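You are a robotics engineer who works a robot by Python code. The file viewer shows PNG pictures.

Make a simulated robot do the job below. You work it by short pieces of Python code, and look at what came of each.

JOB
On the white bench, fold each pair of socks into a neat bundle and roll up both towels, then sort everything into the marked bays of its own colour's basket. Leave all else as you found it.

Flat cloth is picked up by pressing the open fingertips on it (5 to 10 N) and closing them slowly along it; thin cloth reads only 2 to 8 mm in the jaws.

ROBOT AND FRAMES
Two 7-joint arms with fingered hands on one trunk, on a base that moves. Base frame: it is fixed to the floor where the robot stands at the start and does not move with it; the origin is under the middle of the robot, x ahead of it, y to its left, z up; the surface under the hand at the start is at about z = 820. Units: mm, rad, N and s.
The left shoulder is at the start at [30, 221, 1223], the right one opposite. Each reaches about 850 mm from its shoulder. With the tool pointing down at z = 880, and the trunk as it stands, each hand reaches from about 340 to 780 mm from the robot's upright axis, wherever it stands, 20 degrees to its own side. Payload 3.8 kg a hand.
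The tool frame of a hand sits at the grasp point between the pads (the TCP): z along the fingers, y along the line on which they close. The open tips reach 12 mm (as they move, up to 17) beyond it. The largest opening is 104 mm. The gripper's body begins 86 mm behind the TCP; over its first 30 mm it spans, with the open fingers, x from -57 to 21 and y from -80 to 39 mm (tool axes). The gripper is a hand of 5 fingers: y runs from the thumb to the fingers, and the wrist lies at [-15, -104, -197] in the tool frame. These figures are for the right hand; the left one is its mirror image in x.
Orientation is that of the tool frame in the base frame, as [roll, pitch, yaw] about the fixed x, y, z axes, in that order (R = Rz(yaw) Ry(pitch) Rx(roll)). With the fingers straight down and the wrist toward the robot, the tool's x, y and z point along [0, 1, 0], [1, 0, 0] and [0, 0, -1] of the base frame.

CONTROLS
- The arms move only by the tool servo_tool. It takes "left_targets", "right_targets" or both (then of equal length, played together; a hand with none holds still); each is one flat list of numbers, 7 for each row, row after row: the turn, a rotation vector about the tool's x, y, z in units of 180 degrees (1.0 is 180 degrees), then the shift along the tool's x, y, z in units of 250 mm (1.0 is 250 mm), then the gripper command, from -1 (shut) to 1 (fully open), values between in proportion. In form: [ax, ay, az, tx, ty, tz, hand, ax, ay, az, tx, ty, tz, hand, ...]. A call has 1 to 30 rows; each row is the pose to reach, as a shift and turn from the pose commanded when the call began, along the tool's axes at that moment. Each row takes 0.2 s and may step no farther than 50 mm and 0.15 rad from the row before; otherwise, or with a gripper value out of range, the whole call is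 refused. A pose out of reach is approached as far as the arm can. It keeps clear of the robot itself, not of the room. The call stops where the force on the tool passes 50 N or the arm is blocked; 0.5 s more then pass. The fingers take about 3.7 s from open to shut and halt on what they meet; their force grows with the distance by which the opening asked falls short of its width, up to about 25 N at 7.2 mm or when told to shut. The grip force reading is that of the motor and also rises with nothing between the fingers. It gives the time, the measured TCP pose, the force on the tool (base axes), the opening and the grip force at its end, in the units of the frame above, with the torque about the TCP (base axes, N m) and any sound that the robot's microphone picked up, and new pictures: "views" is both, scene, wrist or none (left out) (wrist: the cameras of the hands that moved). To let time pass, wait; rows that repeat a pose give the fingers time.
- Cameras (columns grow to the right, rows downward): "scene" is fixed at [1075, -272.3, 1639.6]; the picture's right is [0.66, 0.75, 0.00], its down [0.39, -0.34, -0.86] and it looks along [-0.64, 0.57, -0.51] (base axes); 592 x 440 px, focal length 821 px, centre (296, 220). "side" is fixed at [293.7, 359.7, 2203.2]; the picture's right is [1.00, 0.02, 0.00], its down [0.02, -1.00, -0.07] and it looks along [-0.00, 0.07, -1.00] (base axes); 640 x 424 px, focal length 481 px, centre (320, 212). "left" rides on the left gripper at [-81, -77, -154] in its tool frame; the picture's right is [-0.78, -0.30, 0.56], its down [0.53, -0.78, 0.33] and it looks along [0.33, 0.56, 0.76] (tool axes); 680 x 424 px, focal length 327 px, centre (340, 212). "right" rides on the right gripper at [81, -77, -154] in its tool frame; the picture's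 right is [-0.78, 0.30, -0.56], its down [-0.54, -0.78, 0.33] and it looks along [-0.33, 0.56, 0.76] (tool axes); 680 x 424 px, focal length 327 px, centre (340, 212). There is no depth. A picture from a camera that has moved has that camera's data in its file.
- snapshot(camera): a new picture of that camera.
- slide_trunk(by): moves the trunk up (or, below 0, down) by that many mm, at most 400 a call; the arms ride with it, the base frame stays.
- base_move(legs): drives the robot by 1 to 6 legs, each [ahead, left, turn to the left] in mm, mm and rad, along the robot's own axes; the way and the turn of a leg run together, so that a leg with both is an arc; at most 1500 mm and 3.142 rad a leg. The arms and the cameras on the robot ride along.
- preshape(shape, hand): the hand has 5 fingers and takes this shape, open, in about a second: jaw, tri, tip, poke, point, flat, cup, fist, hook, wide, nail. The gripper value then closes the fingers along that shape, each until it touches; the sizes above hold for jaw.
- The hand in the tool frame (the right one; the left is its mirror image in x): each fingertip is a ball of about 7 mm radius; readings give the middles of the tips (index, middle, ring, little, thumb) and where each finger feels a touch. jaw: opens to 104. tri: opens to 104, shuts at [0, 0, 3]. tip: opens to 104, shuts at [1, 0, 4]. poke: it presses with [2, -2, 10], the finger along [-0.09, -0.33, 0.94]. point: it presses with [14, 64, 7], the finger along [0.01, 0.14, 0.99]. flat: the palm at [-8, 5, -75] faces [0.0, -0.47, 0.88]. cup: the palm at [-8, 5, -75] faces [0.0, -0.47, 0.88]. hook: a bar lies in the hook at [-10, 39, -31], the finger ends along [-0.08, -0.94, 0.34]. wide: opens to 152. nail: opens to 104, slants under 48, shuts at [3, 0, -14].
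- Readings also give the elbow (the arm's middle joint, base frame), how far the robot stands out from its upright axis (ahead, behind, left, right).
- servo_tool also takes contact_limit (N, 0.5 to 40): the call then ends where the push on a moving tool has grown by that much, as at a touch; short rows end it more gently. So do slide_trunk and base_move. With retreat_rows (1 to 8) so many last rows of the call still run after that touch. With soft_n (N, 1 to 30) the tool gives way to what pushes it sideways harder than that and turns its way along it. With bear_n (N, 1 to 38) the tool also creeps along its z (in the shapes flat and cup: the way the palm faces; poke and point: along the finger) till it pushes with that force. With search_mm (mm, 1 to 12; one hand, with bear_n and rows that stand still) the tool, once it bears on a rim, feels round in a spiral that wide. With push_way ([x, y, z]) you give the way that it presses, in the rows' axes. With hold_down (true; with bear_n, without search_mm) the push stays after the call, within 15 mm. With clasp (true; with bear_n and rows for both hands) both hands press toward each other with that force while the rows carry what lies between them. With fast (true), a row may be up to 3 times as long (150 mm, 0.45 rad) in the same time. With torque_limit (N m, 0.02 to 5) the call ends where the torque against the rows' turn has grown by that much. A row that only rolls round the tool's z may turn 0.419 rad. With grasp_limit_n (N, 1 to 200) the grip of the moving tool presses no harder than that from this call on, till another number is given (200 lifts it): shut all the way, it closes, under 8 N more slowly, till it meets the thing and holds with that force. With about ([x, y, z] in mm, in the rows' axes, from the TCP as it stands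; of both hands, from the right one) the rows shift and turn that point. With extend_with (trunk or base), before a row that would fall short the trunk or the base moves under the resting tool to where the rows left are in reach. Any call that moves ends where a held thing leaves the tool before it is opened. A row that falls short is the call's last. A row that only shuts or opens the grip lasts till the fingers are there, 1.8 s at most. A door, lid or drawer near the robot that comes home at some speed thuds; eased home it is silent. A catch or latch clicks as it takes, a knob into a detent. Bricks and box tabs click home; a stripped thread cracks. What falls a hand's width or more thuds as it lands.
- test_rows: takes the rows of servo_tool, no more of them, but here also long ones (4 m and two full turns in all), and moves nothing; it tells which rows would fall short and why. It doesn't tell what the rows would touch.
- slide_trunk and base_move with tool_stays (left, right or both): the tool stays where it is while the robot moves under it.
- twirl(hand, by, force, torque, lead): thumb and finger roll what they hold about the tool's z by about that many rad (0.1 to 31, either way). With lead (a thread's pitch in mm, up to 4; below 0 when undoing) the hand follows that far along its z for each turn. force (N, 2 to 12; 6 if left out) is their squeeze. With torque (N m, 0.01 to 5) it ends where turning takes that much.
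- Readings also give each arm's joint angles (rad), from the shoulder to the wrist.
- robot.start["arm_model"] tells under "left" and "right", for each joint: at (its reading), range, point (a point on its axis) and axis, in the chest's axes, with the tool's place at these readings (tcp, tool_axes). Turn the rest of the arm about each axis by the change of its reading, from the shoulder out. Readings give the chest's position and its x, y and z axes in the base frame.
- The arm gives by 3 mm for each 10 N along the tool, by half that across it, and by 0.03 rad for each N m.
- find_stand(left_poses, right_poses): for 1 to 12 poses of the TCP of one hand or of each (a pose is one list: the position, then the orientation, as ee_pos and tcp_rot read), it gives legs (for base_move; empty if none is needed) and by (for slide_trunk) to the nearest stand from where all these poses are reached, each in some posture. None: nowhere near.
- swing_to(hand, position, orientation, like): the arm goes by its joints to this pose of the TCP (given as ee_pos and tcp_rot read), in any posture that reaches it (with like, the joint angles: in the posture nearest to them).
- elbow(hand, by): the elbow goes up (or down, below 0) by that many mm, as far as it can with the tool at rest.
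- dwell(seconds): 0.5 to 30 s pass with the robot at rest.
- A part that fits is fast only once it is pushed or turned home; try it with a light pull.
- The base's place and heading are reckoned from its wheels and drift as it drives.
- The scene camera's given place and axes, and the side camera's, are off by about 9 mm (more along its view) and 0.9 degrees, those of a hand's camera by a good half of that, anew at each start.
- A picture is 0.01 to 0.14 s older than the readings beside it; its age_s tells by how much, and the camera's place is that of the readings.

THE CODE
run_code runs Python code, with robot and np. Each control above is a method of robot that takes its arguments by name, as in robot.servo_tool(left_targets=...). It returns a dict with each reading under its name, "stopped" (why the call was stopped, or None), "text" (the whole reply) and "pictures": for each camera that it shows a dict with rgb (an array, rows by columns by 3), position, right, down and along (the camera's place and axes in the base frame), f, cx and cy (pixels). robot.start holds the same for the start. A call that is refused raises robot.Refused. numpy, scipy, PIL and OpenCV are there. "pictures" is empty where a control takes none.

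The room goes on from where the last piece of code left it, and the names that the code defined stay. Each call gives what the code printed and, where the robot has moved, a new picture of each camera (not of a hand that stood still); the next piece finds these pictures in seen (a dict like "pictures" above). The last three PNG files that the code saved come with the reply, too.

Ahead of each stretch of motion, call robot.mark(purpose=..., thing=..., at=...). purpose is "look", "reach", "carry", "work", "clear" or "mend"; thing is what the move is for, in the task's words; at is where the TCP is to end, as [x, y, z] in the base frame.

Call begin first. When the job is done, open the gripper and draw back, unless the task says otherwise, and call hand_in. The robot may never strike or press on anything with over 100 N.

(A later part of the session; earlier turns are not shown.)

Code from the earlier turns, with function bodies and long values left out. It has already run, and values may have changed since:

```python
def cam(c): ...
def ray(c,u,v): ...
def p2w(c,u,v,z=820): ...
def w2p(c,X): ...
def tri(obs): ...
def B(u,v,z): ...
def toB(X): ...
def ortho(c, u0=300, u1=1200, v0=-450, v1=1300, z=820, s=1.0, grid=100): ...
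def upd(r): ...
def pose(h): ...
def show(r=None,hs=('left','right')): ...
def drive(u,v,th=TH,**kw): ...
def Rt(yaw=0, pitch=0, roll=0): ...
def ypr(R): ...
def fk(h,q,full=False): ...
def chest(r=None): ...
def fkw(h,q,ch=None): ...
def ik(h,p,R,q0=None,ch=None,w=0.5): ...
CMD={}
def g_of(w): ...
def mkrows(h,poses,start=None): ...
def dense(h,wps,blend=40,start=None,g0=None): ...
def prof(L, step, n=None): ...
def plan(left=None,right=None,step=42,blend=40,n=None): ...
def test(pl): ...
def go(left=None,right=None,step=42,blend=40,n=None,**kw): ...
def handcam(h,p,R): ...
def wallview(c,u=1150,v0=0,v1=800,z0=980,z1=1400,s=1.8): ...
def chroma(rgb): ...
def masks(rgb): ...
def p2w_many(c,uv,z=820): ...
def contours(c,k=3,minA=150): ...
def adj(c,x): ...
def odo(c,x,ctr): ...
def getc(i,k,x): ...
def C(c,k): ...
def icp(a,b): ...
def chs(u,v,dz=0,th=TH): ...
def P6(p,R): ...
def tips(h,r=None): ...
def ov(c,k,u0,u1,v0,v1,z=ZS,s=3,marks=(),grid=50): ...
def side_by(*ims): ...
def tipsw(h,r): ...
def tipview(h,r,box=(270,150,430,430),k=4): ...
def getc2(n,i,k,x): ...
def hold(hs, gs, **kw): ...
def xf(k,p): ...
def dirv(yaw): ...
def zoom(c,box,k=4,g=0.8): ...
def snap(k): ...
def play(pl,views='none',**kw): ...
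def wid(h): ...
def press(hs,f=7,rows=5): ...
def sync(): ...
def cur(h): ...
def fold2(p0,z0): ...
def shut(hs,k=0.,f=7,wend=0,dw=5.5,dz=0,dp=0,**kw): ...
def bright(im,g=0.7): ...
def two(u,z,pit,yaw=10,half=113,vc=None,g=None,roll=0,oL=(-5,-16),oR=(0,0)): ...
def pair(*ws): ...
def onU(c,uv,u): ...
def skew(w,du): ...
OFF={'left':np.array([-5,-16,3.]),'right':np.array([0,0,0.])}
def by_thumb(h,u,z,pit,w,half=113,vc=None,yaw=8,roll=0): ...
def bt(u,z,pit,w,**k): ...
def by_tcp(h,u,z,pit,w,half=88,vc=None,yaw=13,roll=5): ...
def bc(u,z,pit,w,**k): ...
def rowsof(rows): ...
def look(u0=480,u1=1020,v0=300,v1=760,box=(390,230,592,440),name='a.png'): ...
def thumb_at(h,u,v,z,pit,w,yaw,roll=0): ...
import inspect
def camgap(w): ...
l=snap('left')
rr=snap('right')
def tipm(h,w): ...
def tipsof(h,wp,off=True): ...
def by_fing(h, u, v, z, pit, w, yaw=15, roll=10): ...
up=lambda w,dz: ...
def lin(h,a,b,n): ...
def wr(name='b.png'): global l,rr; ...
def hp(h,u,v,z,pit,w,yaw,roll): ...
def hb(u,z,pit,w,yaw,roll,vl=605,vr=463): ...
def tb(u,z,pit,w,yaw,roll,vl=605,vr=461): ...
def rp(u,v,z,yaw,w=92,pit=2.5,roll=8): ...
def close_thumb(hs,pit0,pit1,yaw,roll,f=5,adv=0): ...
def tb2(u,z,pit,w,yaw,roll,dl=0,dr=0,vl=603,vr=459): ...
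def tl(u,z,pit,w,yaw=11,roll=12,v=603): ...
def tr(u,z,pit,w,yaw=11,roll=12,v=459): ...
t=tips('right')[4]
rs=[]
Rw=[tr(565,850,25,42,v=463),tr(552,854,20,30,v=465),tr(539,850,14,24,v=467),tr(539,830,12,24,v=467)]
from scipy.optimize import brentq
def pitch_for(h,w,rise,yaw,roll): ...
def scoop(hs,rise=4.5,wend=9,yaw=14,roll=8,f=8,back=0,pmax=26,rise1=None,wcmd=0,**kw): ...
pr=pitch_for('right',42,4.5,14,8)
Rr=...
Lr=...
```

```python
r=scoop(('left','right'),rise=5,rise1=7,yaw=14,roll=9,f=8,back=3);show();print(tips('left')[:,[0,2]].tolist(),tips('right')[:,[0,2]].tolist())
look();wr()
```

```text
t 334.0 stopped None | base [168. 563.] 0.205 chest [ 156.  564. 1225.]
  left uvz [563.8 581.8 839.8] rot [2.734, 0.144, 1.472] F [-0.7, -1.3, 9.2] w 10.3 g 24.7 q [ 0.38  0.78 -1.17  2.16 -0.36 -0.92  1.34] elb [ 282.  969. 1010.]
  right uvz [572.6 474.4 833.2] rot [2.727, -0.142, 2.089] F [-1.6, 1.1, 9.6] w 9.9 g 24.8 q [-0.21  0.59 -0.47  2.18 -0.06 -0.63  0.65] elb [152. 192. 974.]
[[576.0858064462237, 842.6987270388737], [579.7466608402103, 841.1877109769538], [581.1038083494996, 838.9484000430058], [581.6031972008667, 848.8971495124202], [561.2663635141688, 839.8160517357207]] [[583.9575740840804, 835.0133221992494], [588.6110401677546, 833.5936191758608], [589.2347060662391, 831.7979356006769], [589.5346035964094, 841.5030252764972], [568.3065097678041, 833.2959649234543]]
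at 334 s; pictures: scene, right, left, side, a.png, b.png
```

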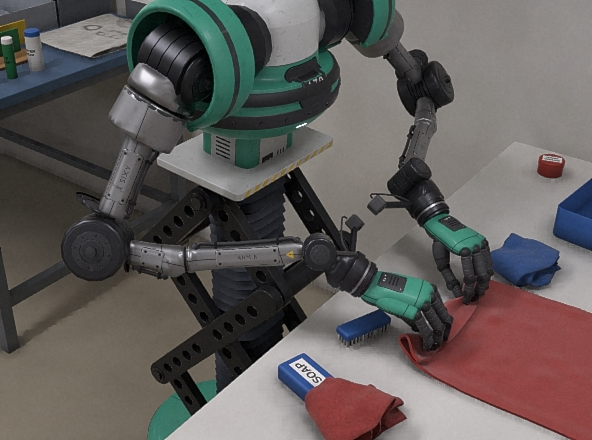

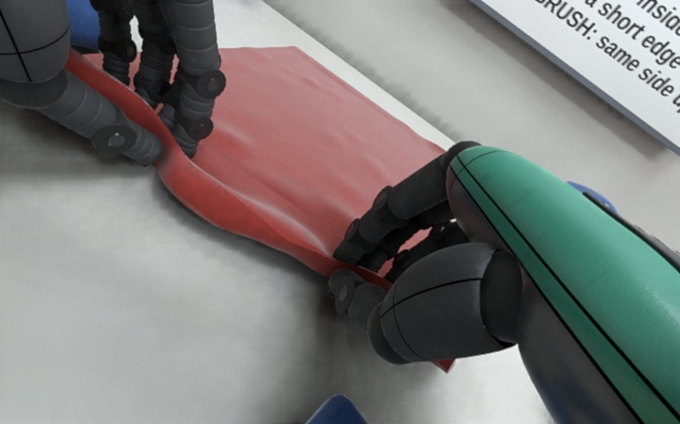

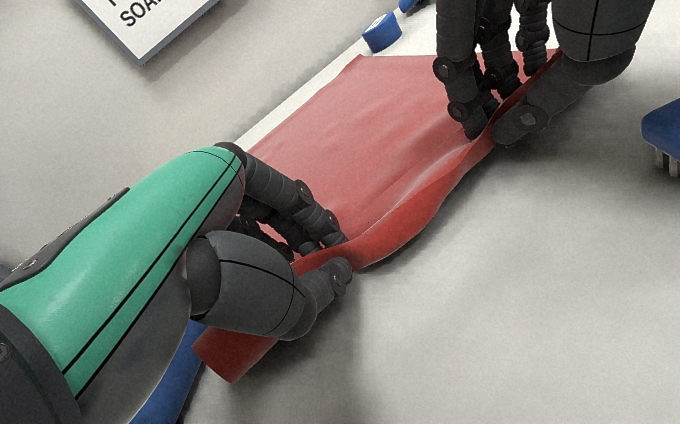

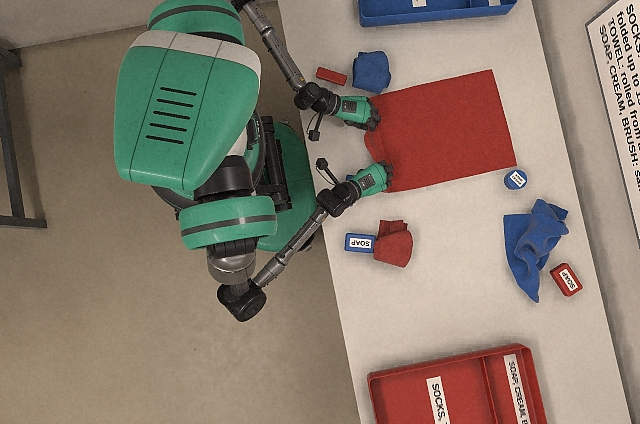

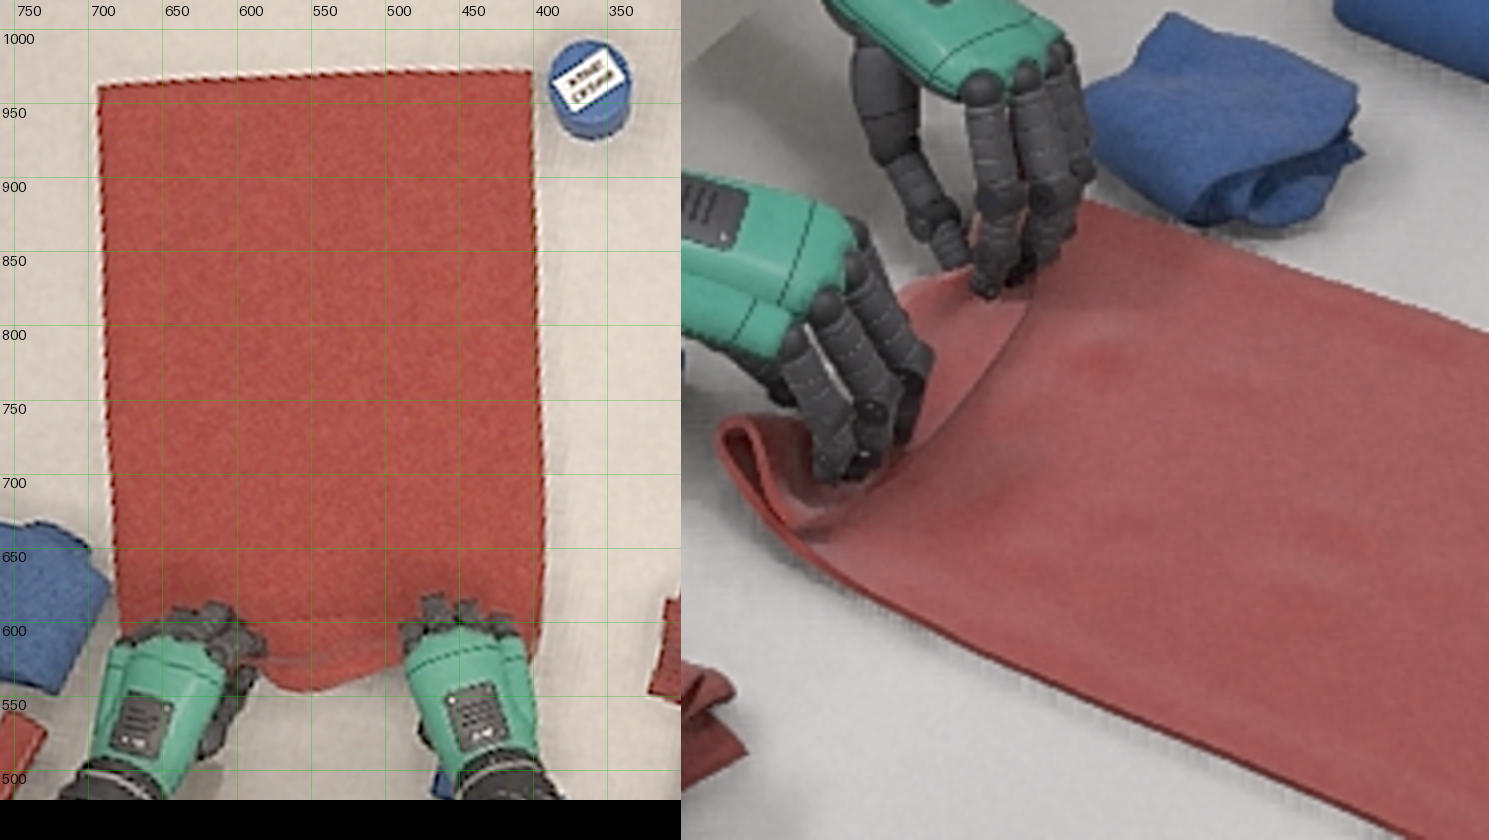

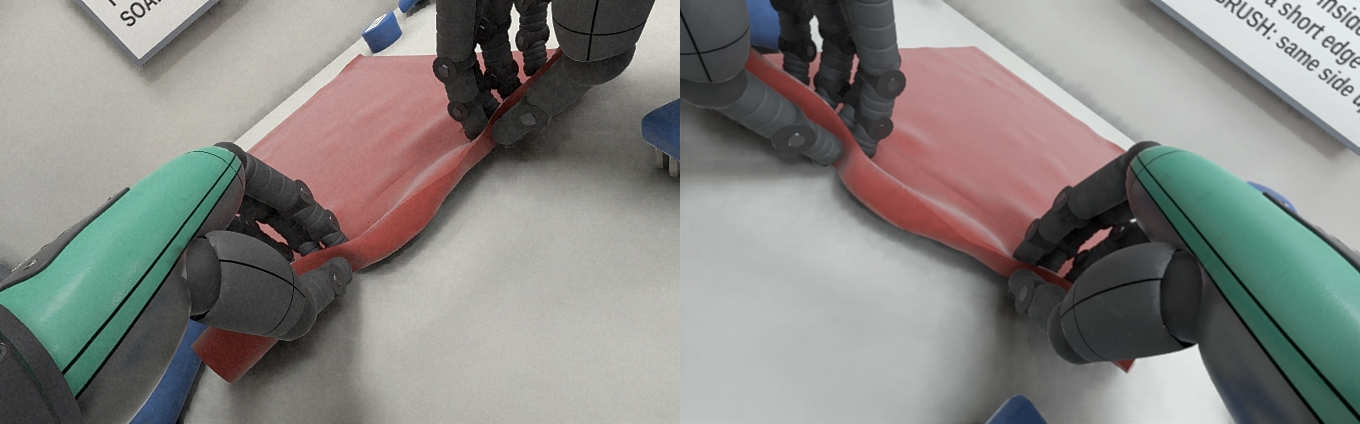

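```python
OFF['left']=[-5,-16,6.0]
sync()
W=[hb(583,856,6,0,13,11,600,472),hb(602,867,-14,0,7,15,602,470),hb(625,860,-31,0,0,17,603,469),hb(643,849,-38,0,-3,17,603,469)]
pl=plan(**pair(*W),step=32,blend=14)
print([camgap(x)[1] for x in zip(pl['left'],pl['right'])])
robot.mark(purpose='work',thing='red towel: roll, first full turn',at=[float(x) for x in W[-1][1][0]])
r=play(pl);show();print(tips('left')[:,[0,2]].tolist(),tips('right')[:,[0,2]].tolist())
look();wr()
```

```text
[np.float64(64.0), np.float64(61.0), np.float64(59.0), np.float64(56.0), np.float64(53.0), np.float64(51.0), np.float64(49.0), np.float64(48.0), np.float64(48.0), np.float64(48.0), np.float64(50.0), np.float64(53.0), np.float64(56.0), np.float64(58.0)]
t 337.4 stopped None | base [168. 563.] 0.205 chest [ 158.  564. 1226.]
  left uvz [638.4 585.6 850.6] rot [-2.45, 0.238, 2.022] F [0.7, -4.6, 0.4] w 3.2 g 25.2 q [ 0.87  0.38 -0.93  1.41  1.   -1.51  1.  ] elb [ 414.  871. 1041.]
  right uvz [643.4 470.  843.7] rot [-2.444, -0.232, 1.543] F [-1.3, 5.5, 1.1] w 4.4 g 25.0 q [ 0.64  0.28 -0.49  1.42  0.71 -1.71  0.7 ] elb [373. 275. 998.]
[[645.5031370729829, 840.559634621428], [641.6669387349933, 839.1253087056863], [634.5493877787069, 842.4458608858258], [639.7532798226067, 846.9279610488546], [633.7593319358218, 853.1988313465665]] [[650.050047256356, 835.9235181661262], [646.1929234999932, 831.2547063466956], [639.0863726226912, 834.5737869354369], [644.0388426628713, 840.2475046895377], [639.2918416316104, 847.3512092365249]]
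at 338 s; pictures: scene, right, left, side, a.png, b.png
```

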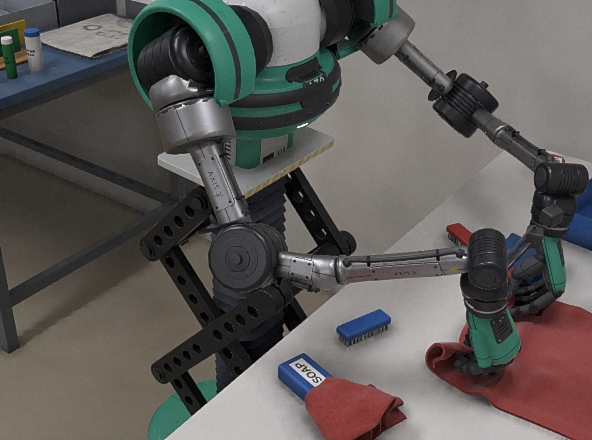

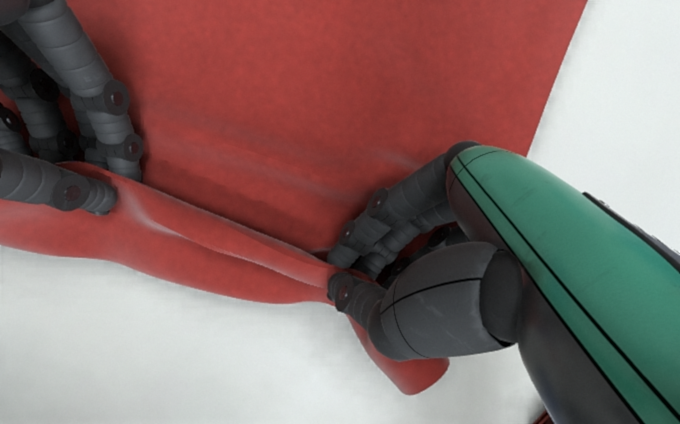

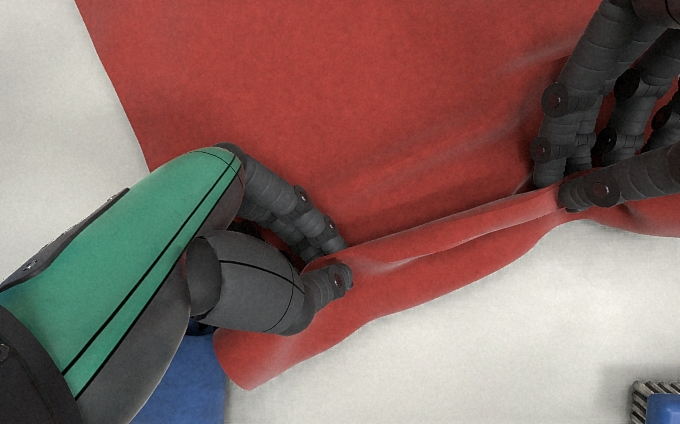

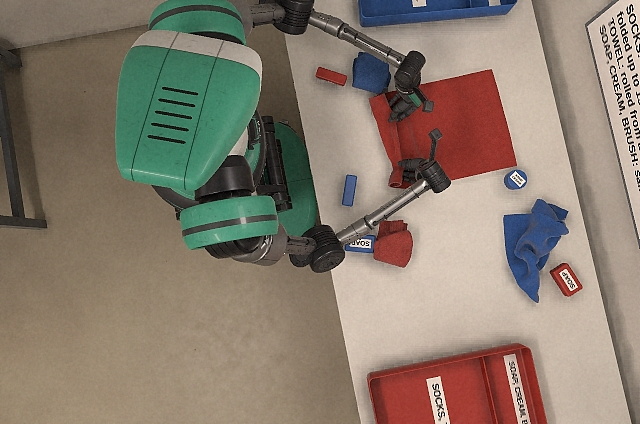

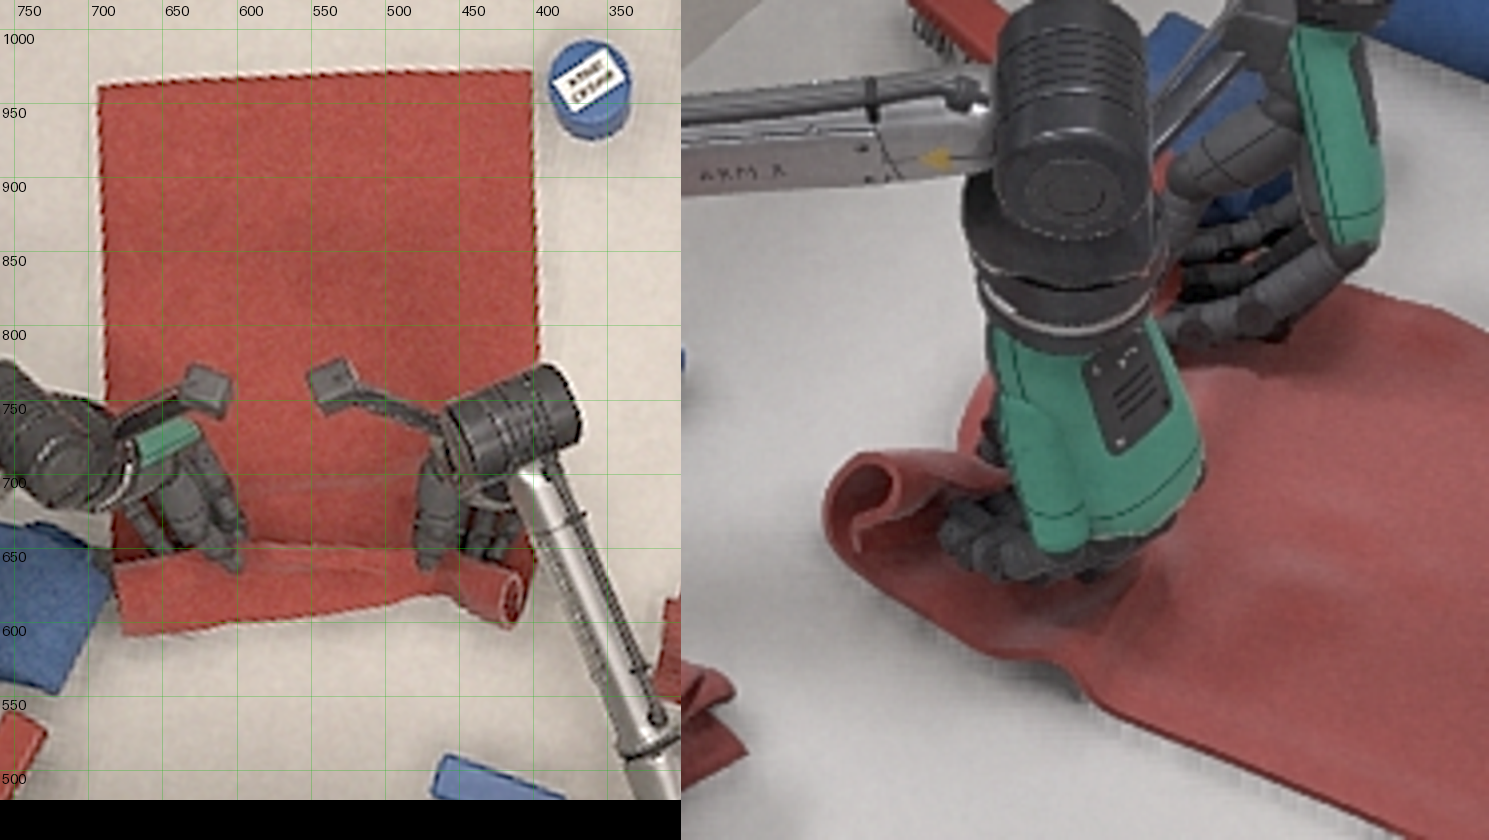

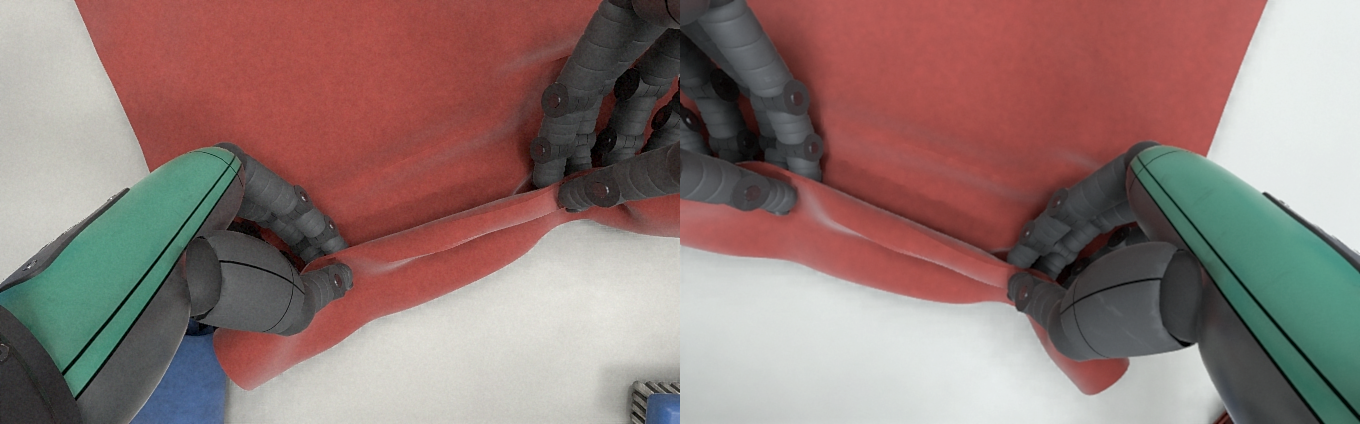

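```python
def release_rows(h,seq,zf,yr):
    # seq: (thumb u, thumb z, w) in the hand's own told frame; zf: height kept for the lowest fingertip; yr: (v, yaw0,yaw1,roll0,roll1)
    s=1 if h=='left' else -1;v,y0,y1,r0,r1=yr;out=[];pp=None
    for i,(u,z,w) in enumerate(seq):
        f=(i+1)/len(seq);ya=y0+(y1-y0)*f;ro=r0+(r1-r0)*f
        p=pitch_for(h,w,zf-z,ya,ro)
        if pp is None: pp=ypr(pose(h)[1])[1]
        p=float(np.clip(p,pp-7,pp+7));pp=p
        R=Rt(-s*ya,p,-s*ro);M=toB(tipm(h,w)@R.T)
        z=max(z,zf-(M[:3,2].min()-M[4,2]))
        out.append((B(u-M[4,0],v-M[4,1],z-M[4,2]),R,g_of(w)))
    return out
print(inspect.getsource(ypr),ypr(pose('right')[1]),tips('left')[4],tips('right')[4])
sync()
seq=[(638,849,8),(638,848,13),(638,846,18),(638,844,23),(638,842,28),(638,840,33),(638,839,38),(638,839,40)]
Rr=release_rows('right',seq,834,(471,-3,11,17,12))
Lr=release_rows('left',[(u-5,z+7,w) for u,z,w in seq],841,(583,-3,11,17,12))
for a,b in zip(Lr,Rr): print(camgap((a,b))[1],np.round(ypr(b[1])),tipsof('right',b,False)[[1,2,4]].tolist())
```

```text
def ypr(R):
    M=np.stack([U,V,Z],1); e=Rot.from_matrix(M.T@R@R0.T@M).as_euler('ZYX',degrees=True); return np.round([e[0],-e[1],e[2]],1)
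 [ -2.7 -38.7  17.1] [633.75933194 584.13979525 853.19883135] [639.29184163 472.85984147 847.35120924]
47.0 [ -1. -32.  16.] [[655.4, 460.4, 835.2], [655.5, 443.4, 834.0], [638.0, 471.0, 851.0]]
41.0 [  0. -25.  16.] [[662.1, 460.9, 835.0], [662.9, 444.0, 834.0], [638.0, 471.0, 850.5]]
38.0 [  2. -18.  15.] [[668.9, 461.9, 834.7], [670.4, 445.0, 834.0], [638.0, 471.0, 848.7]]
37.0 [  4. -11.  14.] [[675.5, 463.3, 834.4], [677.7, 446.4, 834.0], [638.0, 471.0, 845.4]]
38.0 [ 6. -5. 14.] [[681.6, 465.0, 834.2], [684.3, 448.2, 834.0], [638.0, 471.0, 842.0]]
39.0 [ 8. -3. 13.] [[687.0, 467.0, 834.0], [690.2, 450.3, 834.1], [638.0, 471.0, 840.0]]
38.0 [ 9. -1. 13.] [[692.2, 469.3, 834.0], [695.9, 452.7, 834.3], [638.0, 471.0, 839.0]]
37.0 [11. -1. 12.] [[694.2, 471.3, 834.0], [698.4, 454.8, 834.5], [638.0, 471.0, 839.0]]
at 338 s; pictures: none, as the robot has not moved
```

```python
Rr=release_rows('right',seq,834,(470,-2,13,18,14))
Lr=release_rows('left',[(u-5,z+7,w) for u,z,w in seq],841,(584,-2,13,18,14))
print([camgap(x)[1] for x in zip(Lr,Rr)])
r=play({'left':Lr,'right':Rr});show();print(tips('left')[:,[0,2]].tolist(),tips('right')[:,[0,2]].tolist())
look();wr()
side_by(bright(ov(rr,'right',540,760,380,720,z=832,s=2.2)),bright(ov(l,'left',540,760,380,720,z=839,s=2.2))).save('c.png')
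```

```text
[np.float64(54.0), np.float64(50.0), np.float64(49.0), np.float64(50.0), np.float64(53.0), np.float64(55.0), np.float64(56.0), np.float64(56.0)]
t 339.7 stopped None | base [168. 563.] 0.205 chest [ 158.  564. 1225.]
  left uvz [661.5 581.2 847.4] rot [-3.127, 0.241, 1.557] F [0.4, 0.0, 0.7] w 41.4 g 0.0 q [ 0.76  0.59 -1.06  1.78  0.56 -1.04  0.91] elb [ 375.  925. 1033.]
  right uvz [666.9 472.6 840.5] rot [-3.131, -0.241, 2.001] F [0.2, 0.6, 3.1] w 42.6 g 5.1 q [ 0.38  0.47 -0.53  1.8   0.53 -1.14  0.45] elb [301. 224. 975.]
[[686.283806454013, 844.608726749296], [689.5134199371116, 841.1231813249318], [694.5447435185902, 839.6495914684822], [699.4892174174207, 848.5210304336091], [632.2807280531893, 845.1944939649966]] [[691.2344079370899, 837.5094628533733], [695.1119229357979, 833.3730208106848], [699.8328014870204, 833.0960480611584], [705.6121650018775, 841.7793019795471], [636.6166026028327, 836.9846711652058]]
at 340 s; pictures: scene, right, left, side, a.png, b.png, c.png
```

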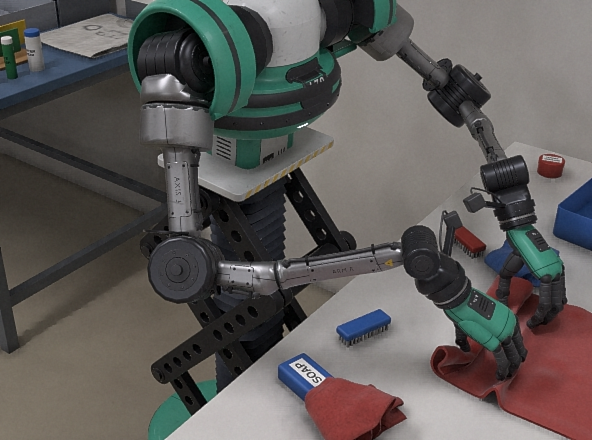

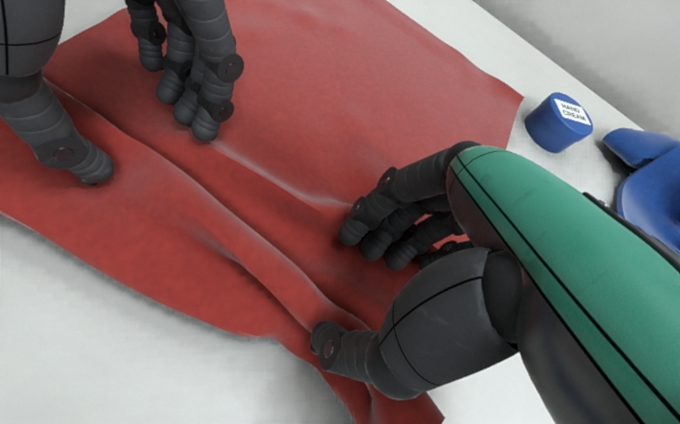

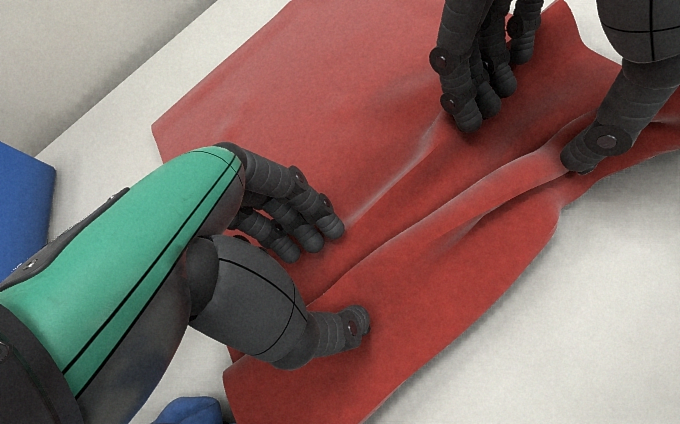

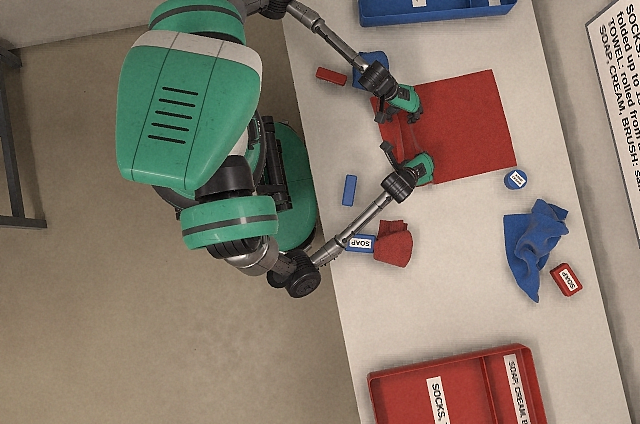

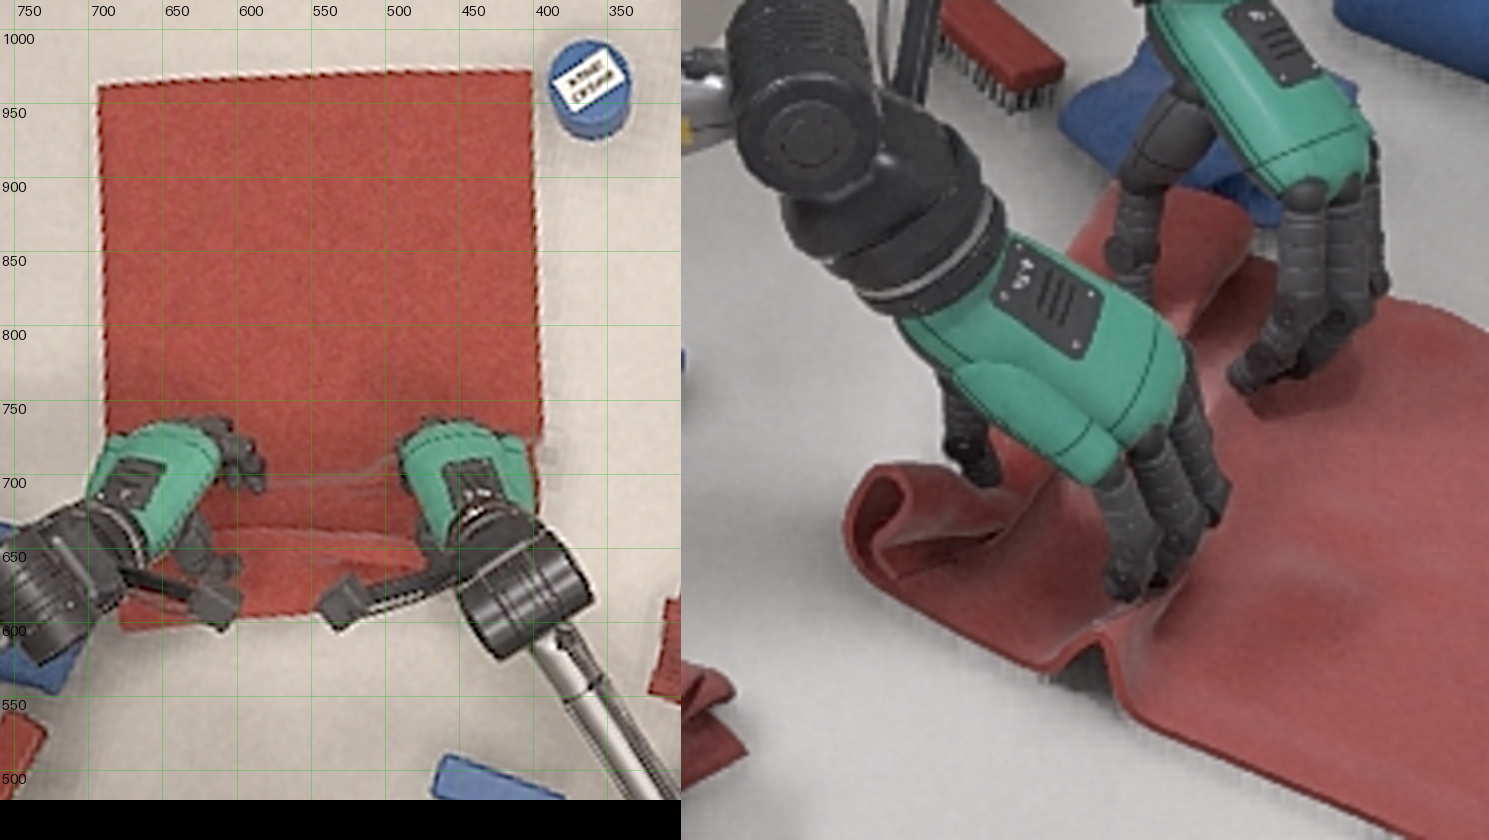

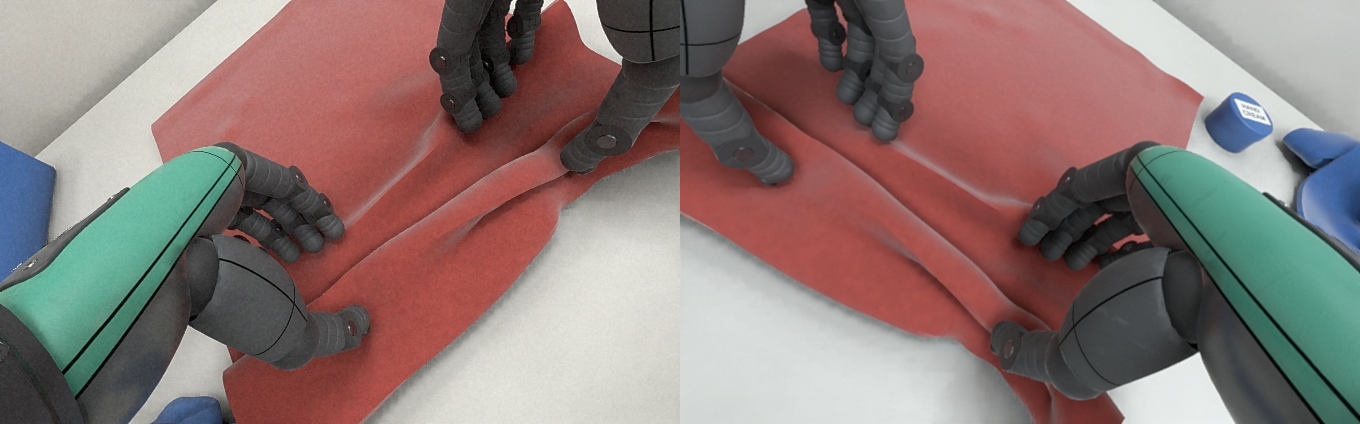

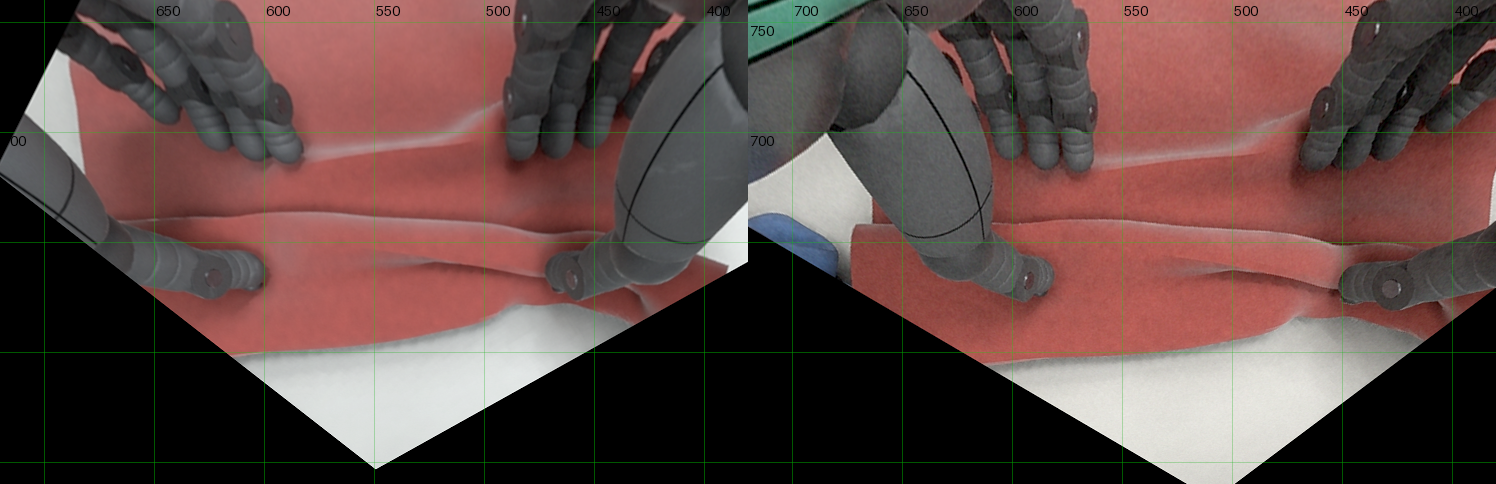

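```python
sync()
robot.mark(purpose='reach',thing='red towel roll',at=[float(x) for x in B(622,475,862)])
Rw=[tr(636,862,2,42,13,13,469),tr(618,874,7,42,14,11,469),tr(600,866,10,42,14,10,469)]
Lw=[tl(637,862,2,42,13,13,601),tl(612,874,7,44,14,11,603),tl(587,866,10,46,14,10,605)]
pl=plan(left=Lw,right=Rw,step=22,blend=9)
print([camgap(x)[1] for x in zip(pl['left'],pl['right'])])
r=play(pl);show()
def chk(u0=540,u1=760,z=832):
    look();wr()
    side_by(bright(ov(rr,'right',u0,u1,380,720,z=z,s=2.2)),bright(ov(l,'left',u0,u1,380,720,z=z+7,s=2.2))).save('c.png')
chk()
```

```text
[np.float64(58.0), np.float64(55.0), np.float64(55.0), np.float64(55.0), np.float64(55.0)]
t 341.3 stopped None | base [168. 563.] 0.205 chest [ 159.  564. 1225.]
  left uvz [610.9 581.9 879.9] rot [2.97, 0.17, 1.514] F [0.4, -0.4, -0.1] w 45.3 g 0.1 q [ 0.63  0.7  -1.07  2.11  0.24 -1.1   1.08] elb [ 340.  953. 1027.]
  right uvz [627.  476.1 871.5] rot [2.968, -0.17, 2.052] F [-0.2, 0.3, 0.1] w 41.4 g 0.1 q [ 0.19  0.56 -0.51  2.09  0.34 -1.06  0.53] elb [251. 201. 972.]
at 341 s; pictures: scene, right, left, side, a.png, b.png, c.png
```

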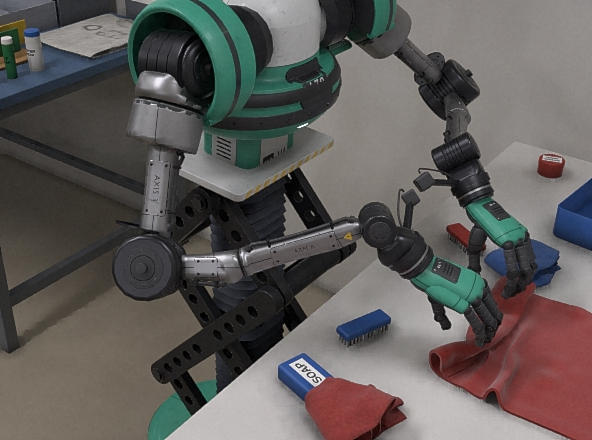

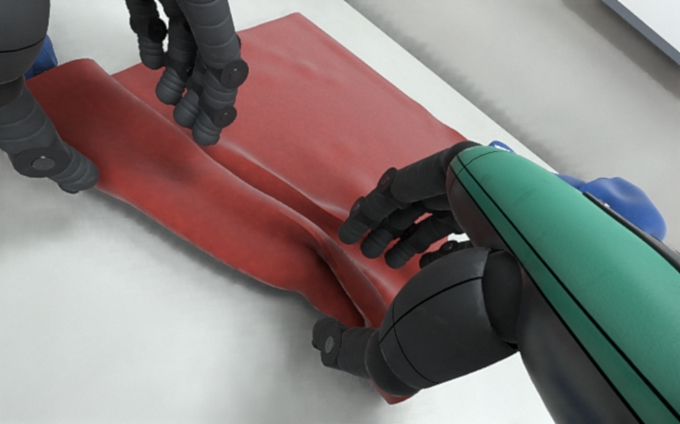

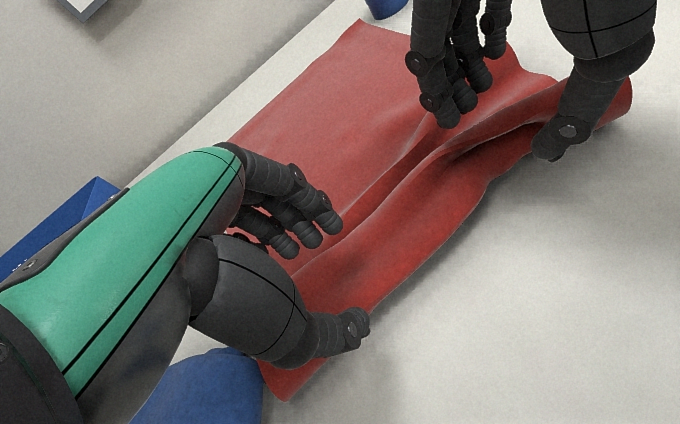

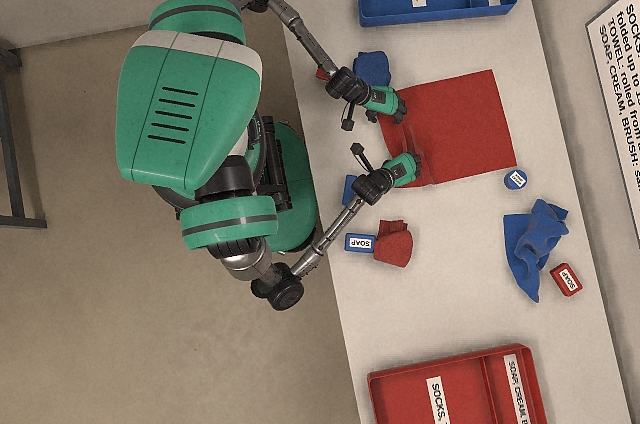

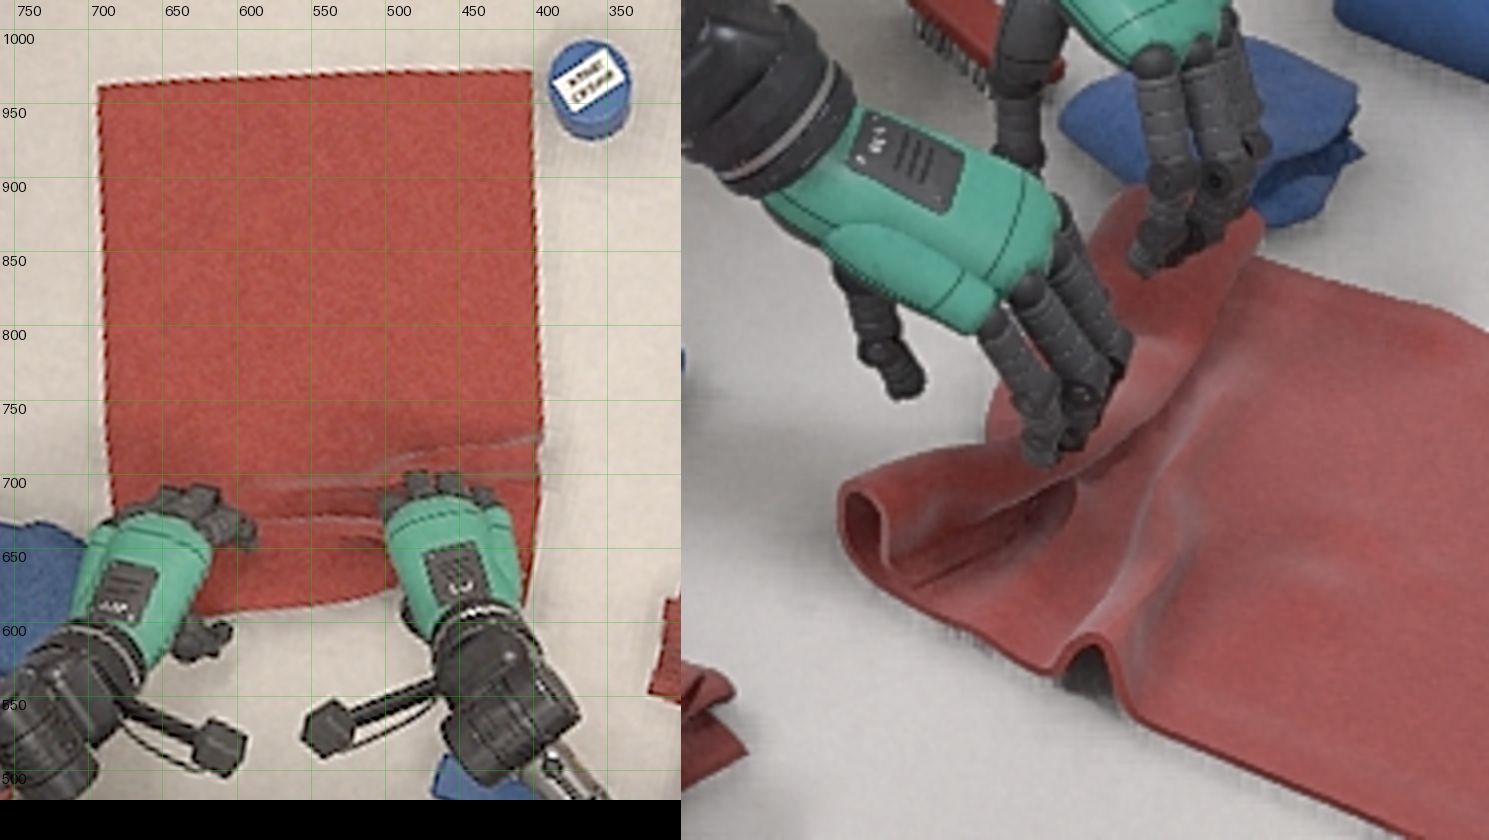

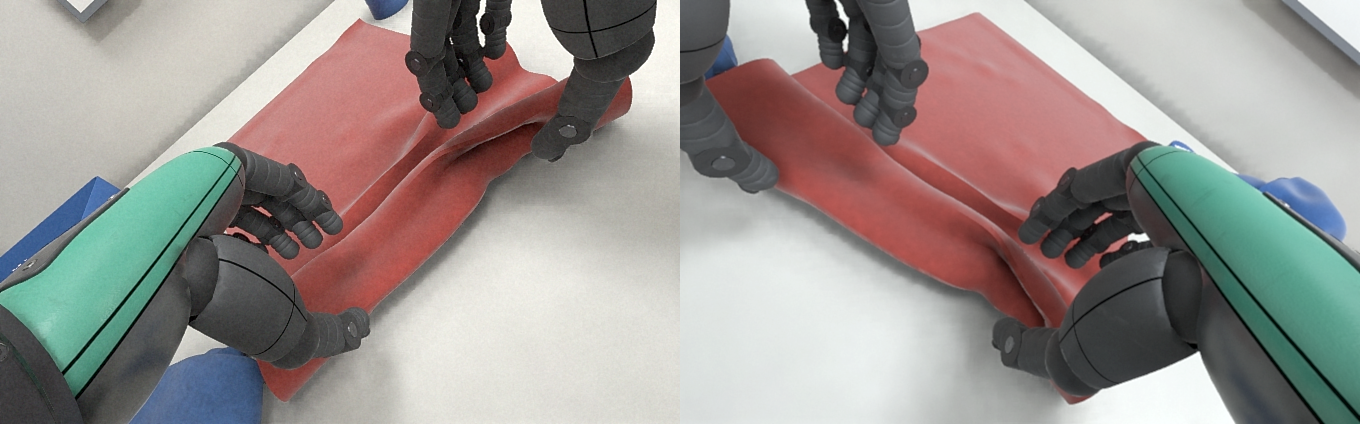

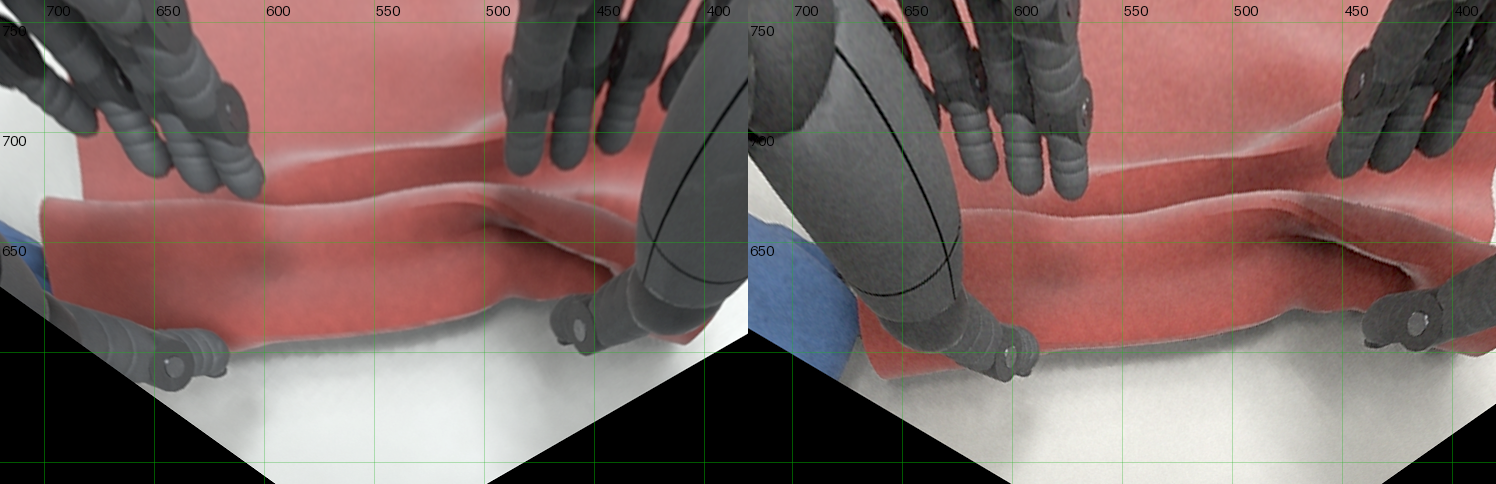

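```python
sync()
pr=pitch_for('right',42,7,13,8);pl_=pitch_for('left',47,7,13,8);print(pr,pl_)
Rw=[by_fing('right',632,458,880,pr,42,13,8),by_fing('right',611,448,872,pr,42,13,8),by_fing('right',610,446,851,pr,42,13,8),by_fing('right',636,446,846,pr,42,13,8),by_fing('right',655,446,837,pr,42,13,8)]
Lw=[by_fing('left',648,603,860,pl_,47,13,8),by_fing('left',648,603,839,pl_,47,13,8)]
pl=plan(left=Lw,right=Rw,step=16,blend=6)
print([camgap(x).tolist() for x in zip(pl['left'],pl['right'])])
r=play(pl)
r=press(('left','right'),f=7,rows=2);show();print(tips('left')[:,[0,2]].tolist(),tips('right')[:,[0,2]].tolist())
chk()
```

```text
9.926213104754575 9.172182413532319
[[-9.0, 54.0, 5.0], [4.0, 59.0, -3.0], [17.0, 64.0, -6.0], [30.0, 70.0, -4.0], [32.0, 72.0, 5.0], [24.0, 73.0, 9.0], [8.0, 73.0, 8.0], [-6.0, 73.0, 10.0], [-12.0, 73.0, 11.0]]
t 345.7 stopped None | base [168. 563.] 0.205 chest [ 157.  565. 1225.]
  left uvz [610.6 586.3 843.2] rot [2.973, 0.136, 1.522] F [-1.1, 1.3, 6.0] w 47.1 g 0.1 q [ 0.6   0.69 -1.12  2.03  0.15 -1.05  1.1 ] elb [ 335.  949. 1020.]
  right uvz [624.2 446.7 835.3] rot [2.956, -0.137, 2.036] F [-0.6, -0.7, 6.4] w 42.6 g 0.1 q [ 0.11  0.61 -0.5   2.05  0.3  -0.93  0.53] elb [232. 186. 977.]
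[[638.4328345512527, 845.1377237807694], [643.7452744581311, 843.1805744013526], [647.5975923804826, 845.0253249308079], [652.2880099462792, 854.5689355347325], [580.2383403749251, 835.1151401642686]] [[650.3345710357919, 837.1851958932638], [654.3549366012402, 834.937933550329], [658.4374771630011, 836.7996697094663], [663.266477524639, 846.6240887120716], [596.9493858427084, 827.6775341345217]]
at 346 s; pictures: scene, right, left, side, a.png, b.png, c.png
```

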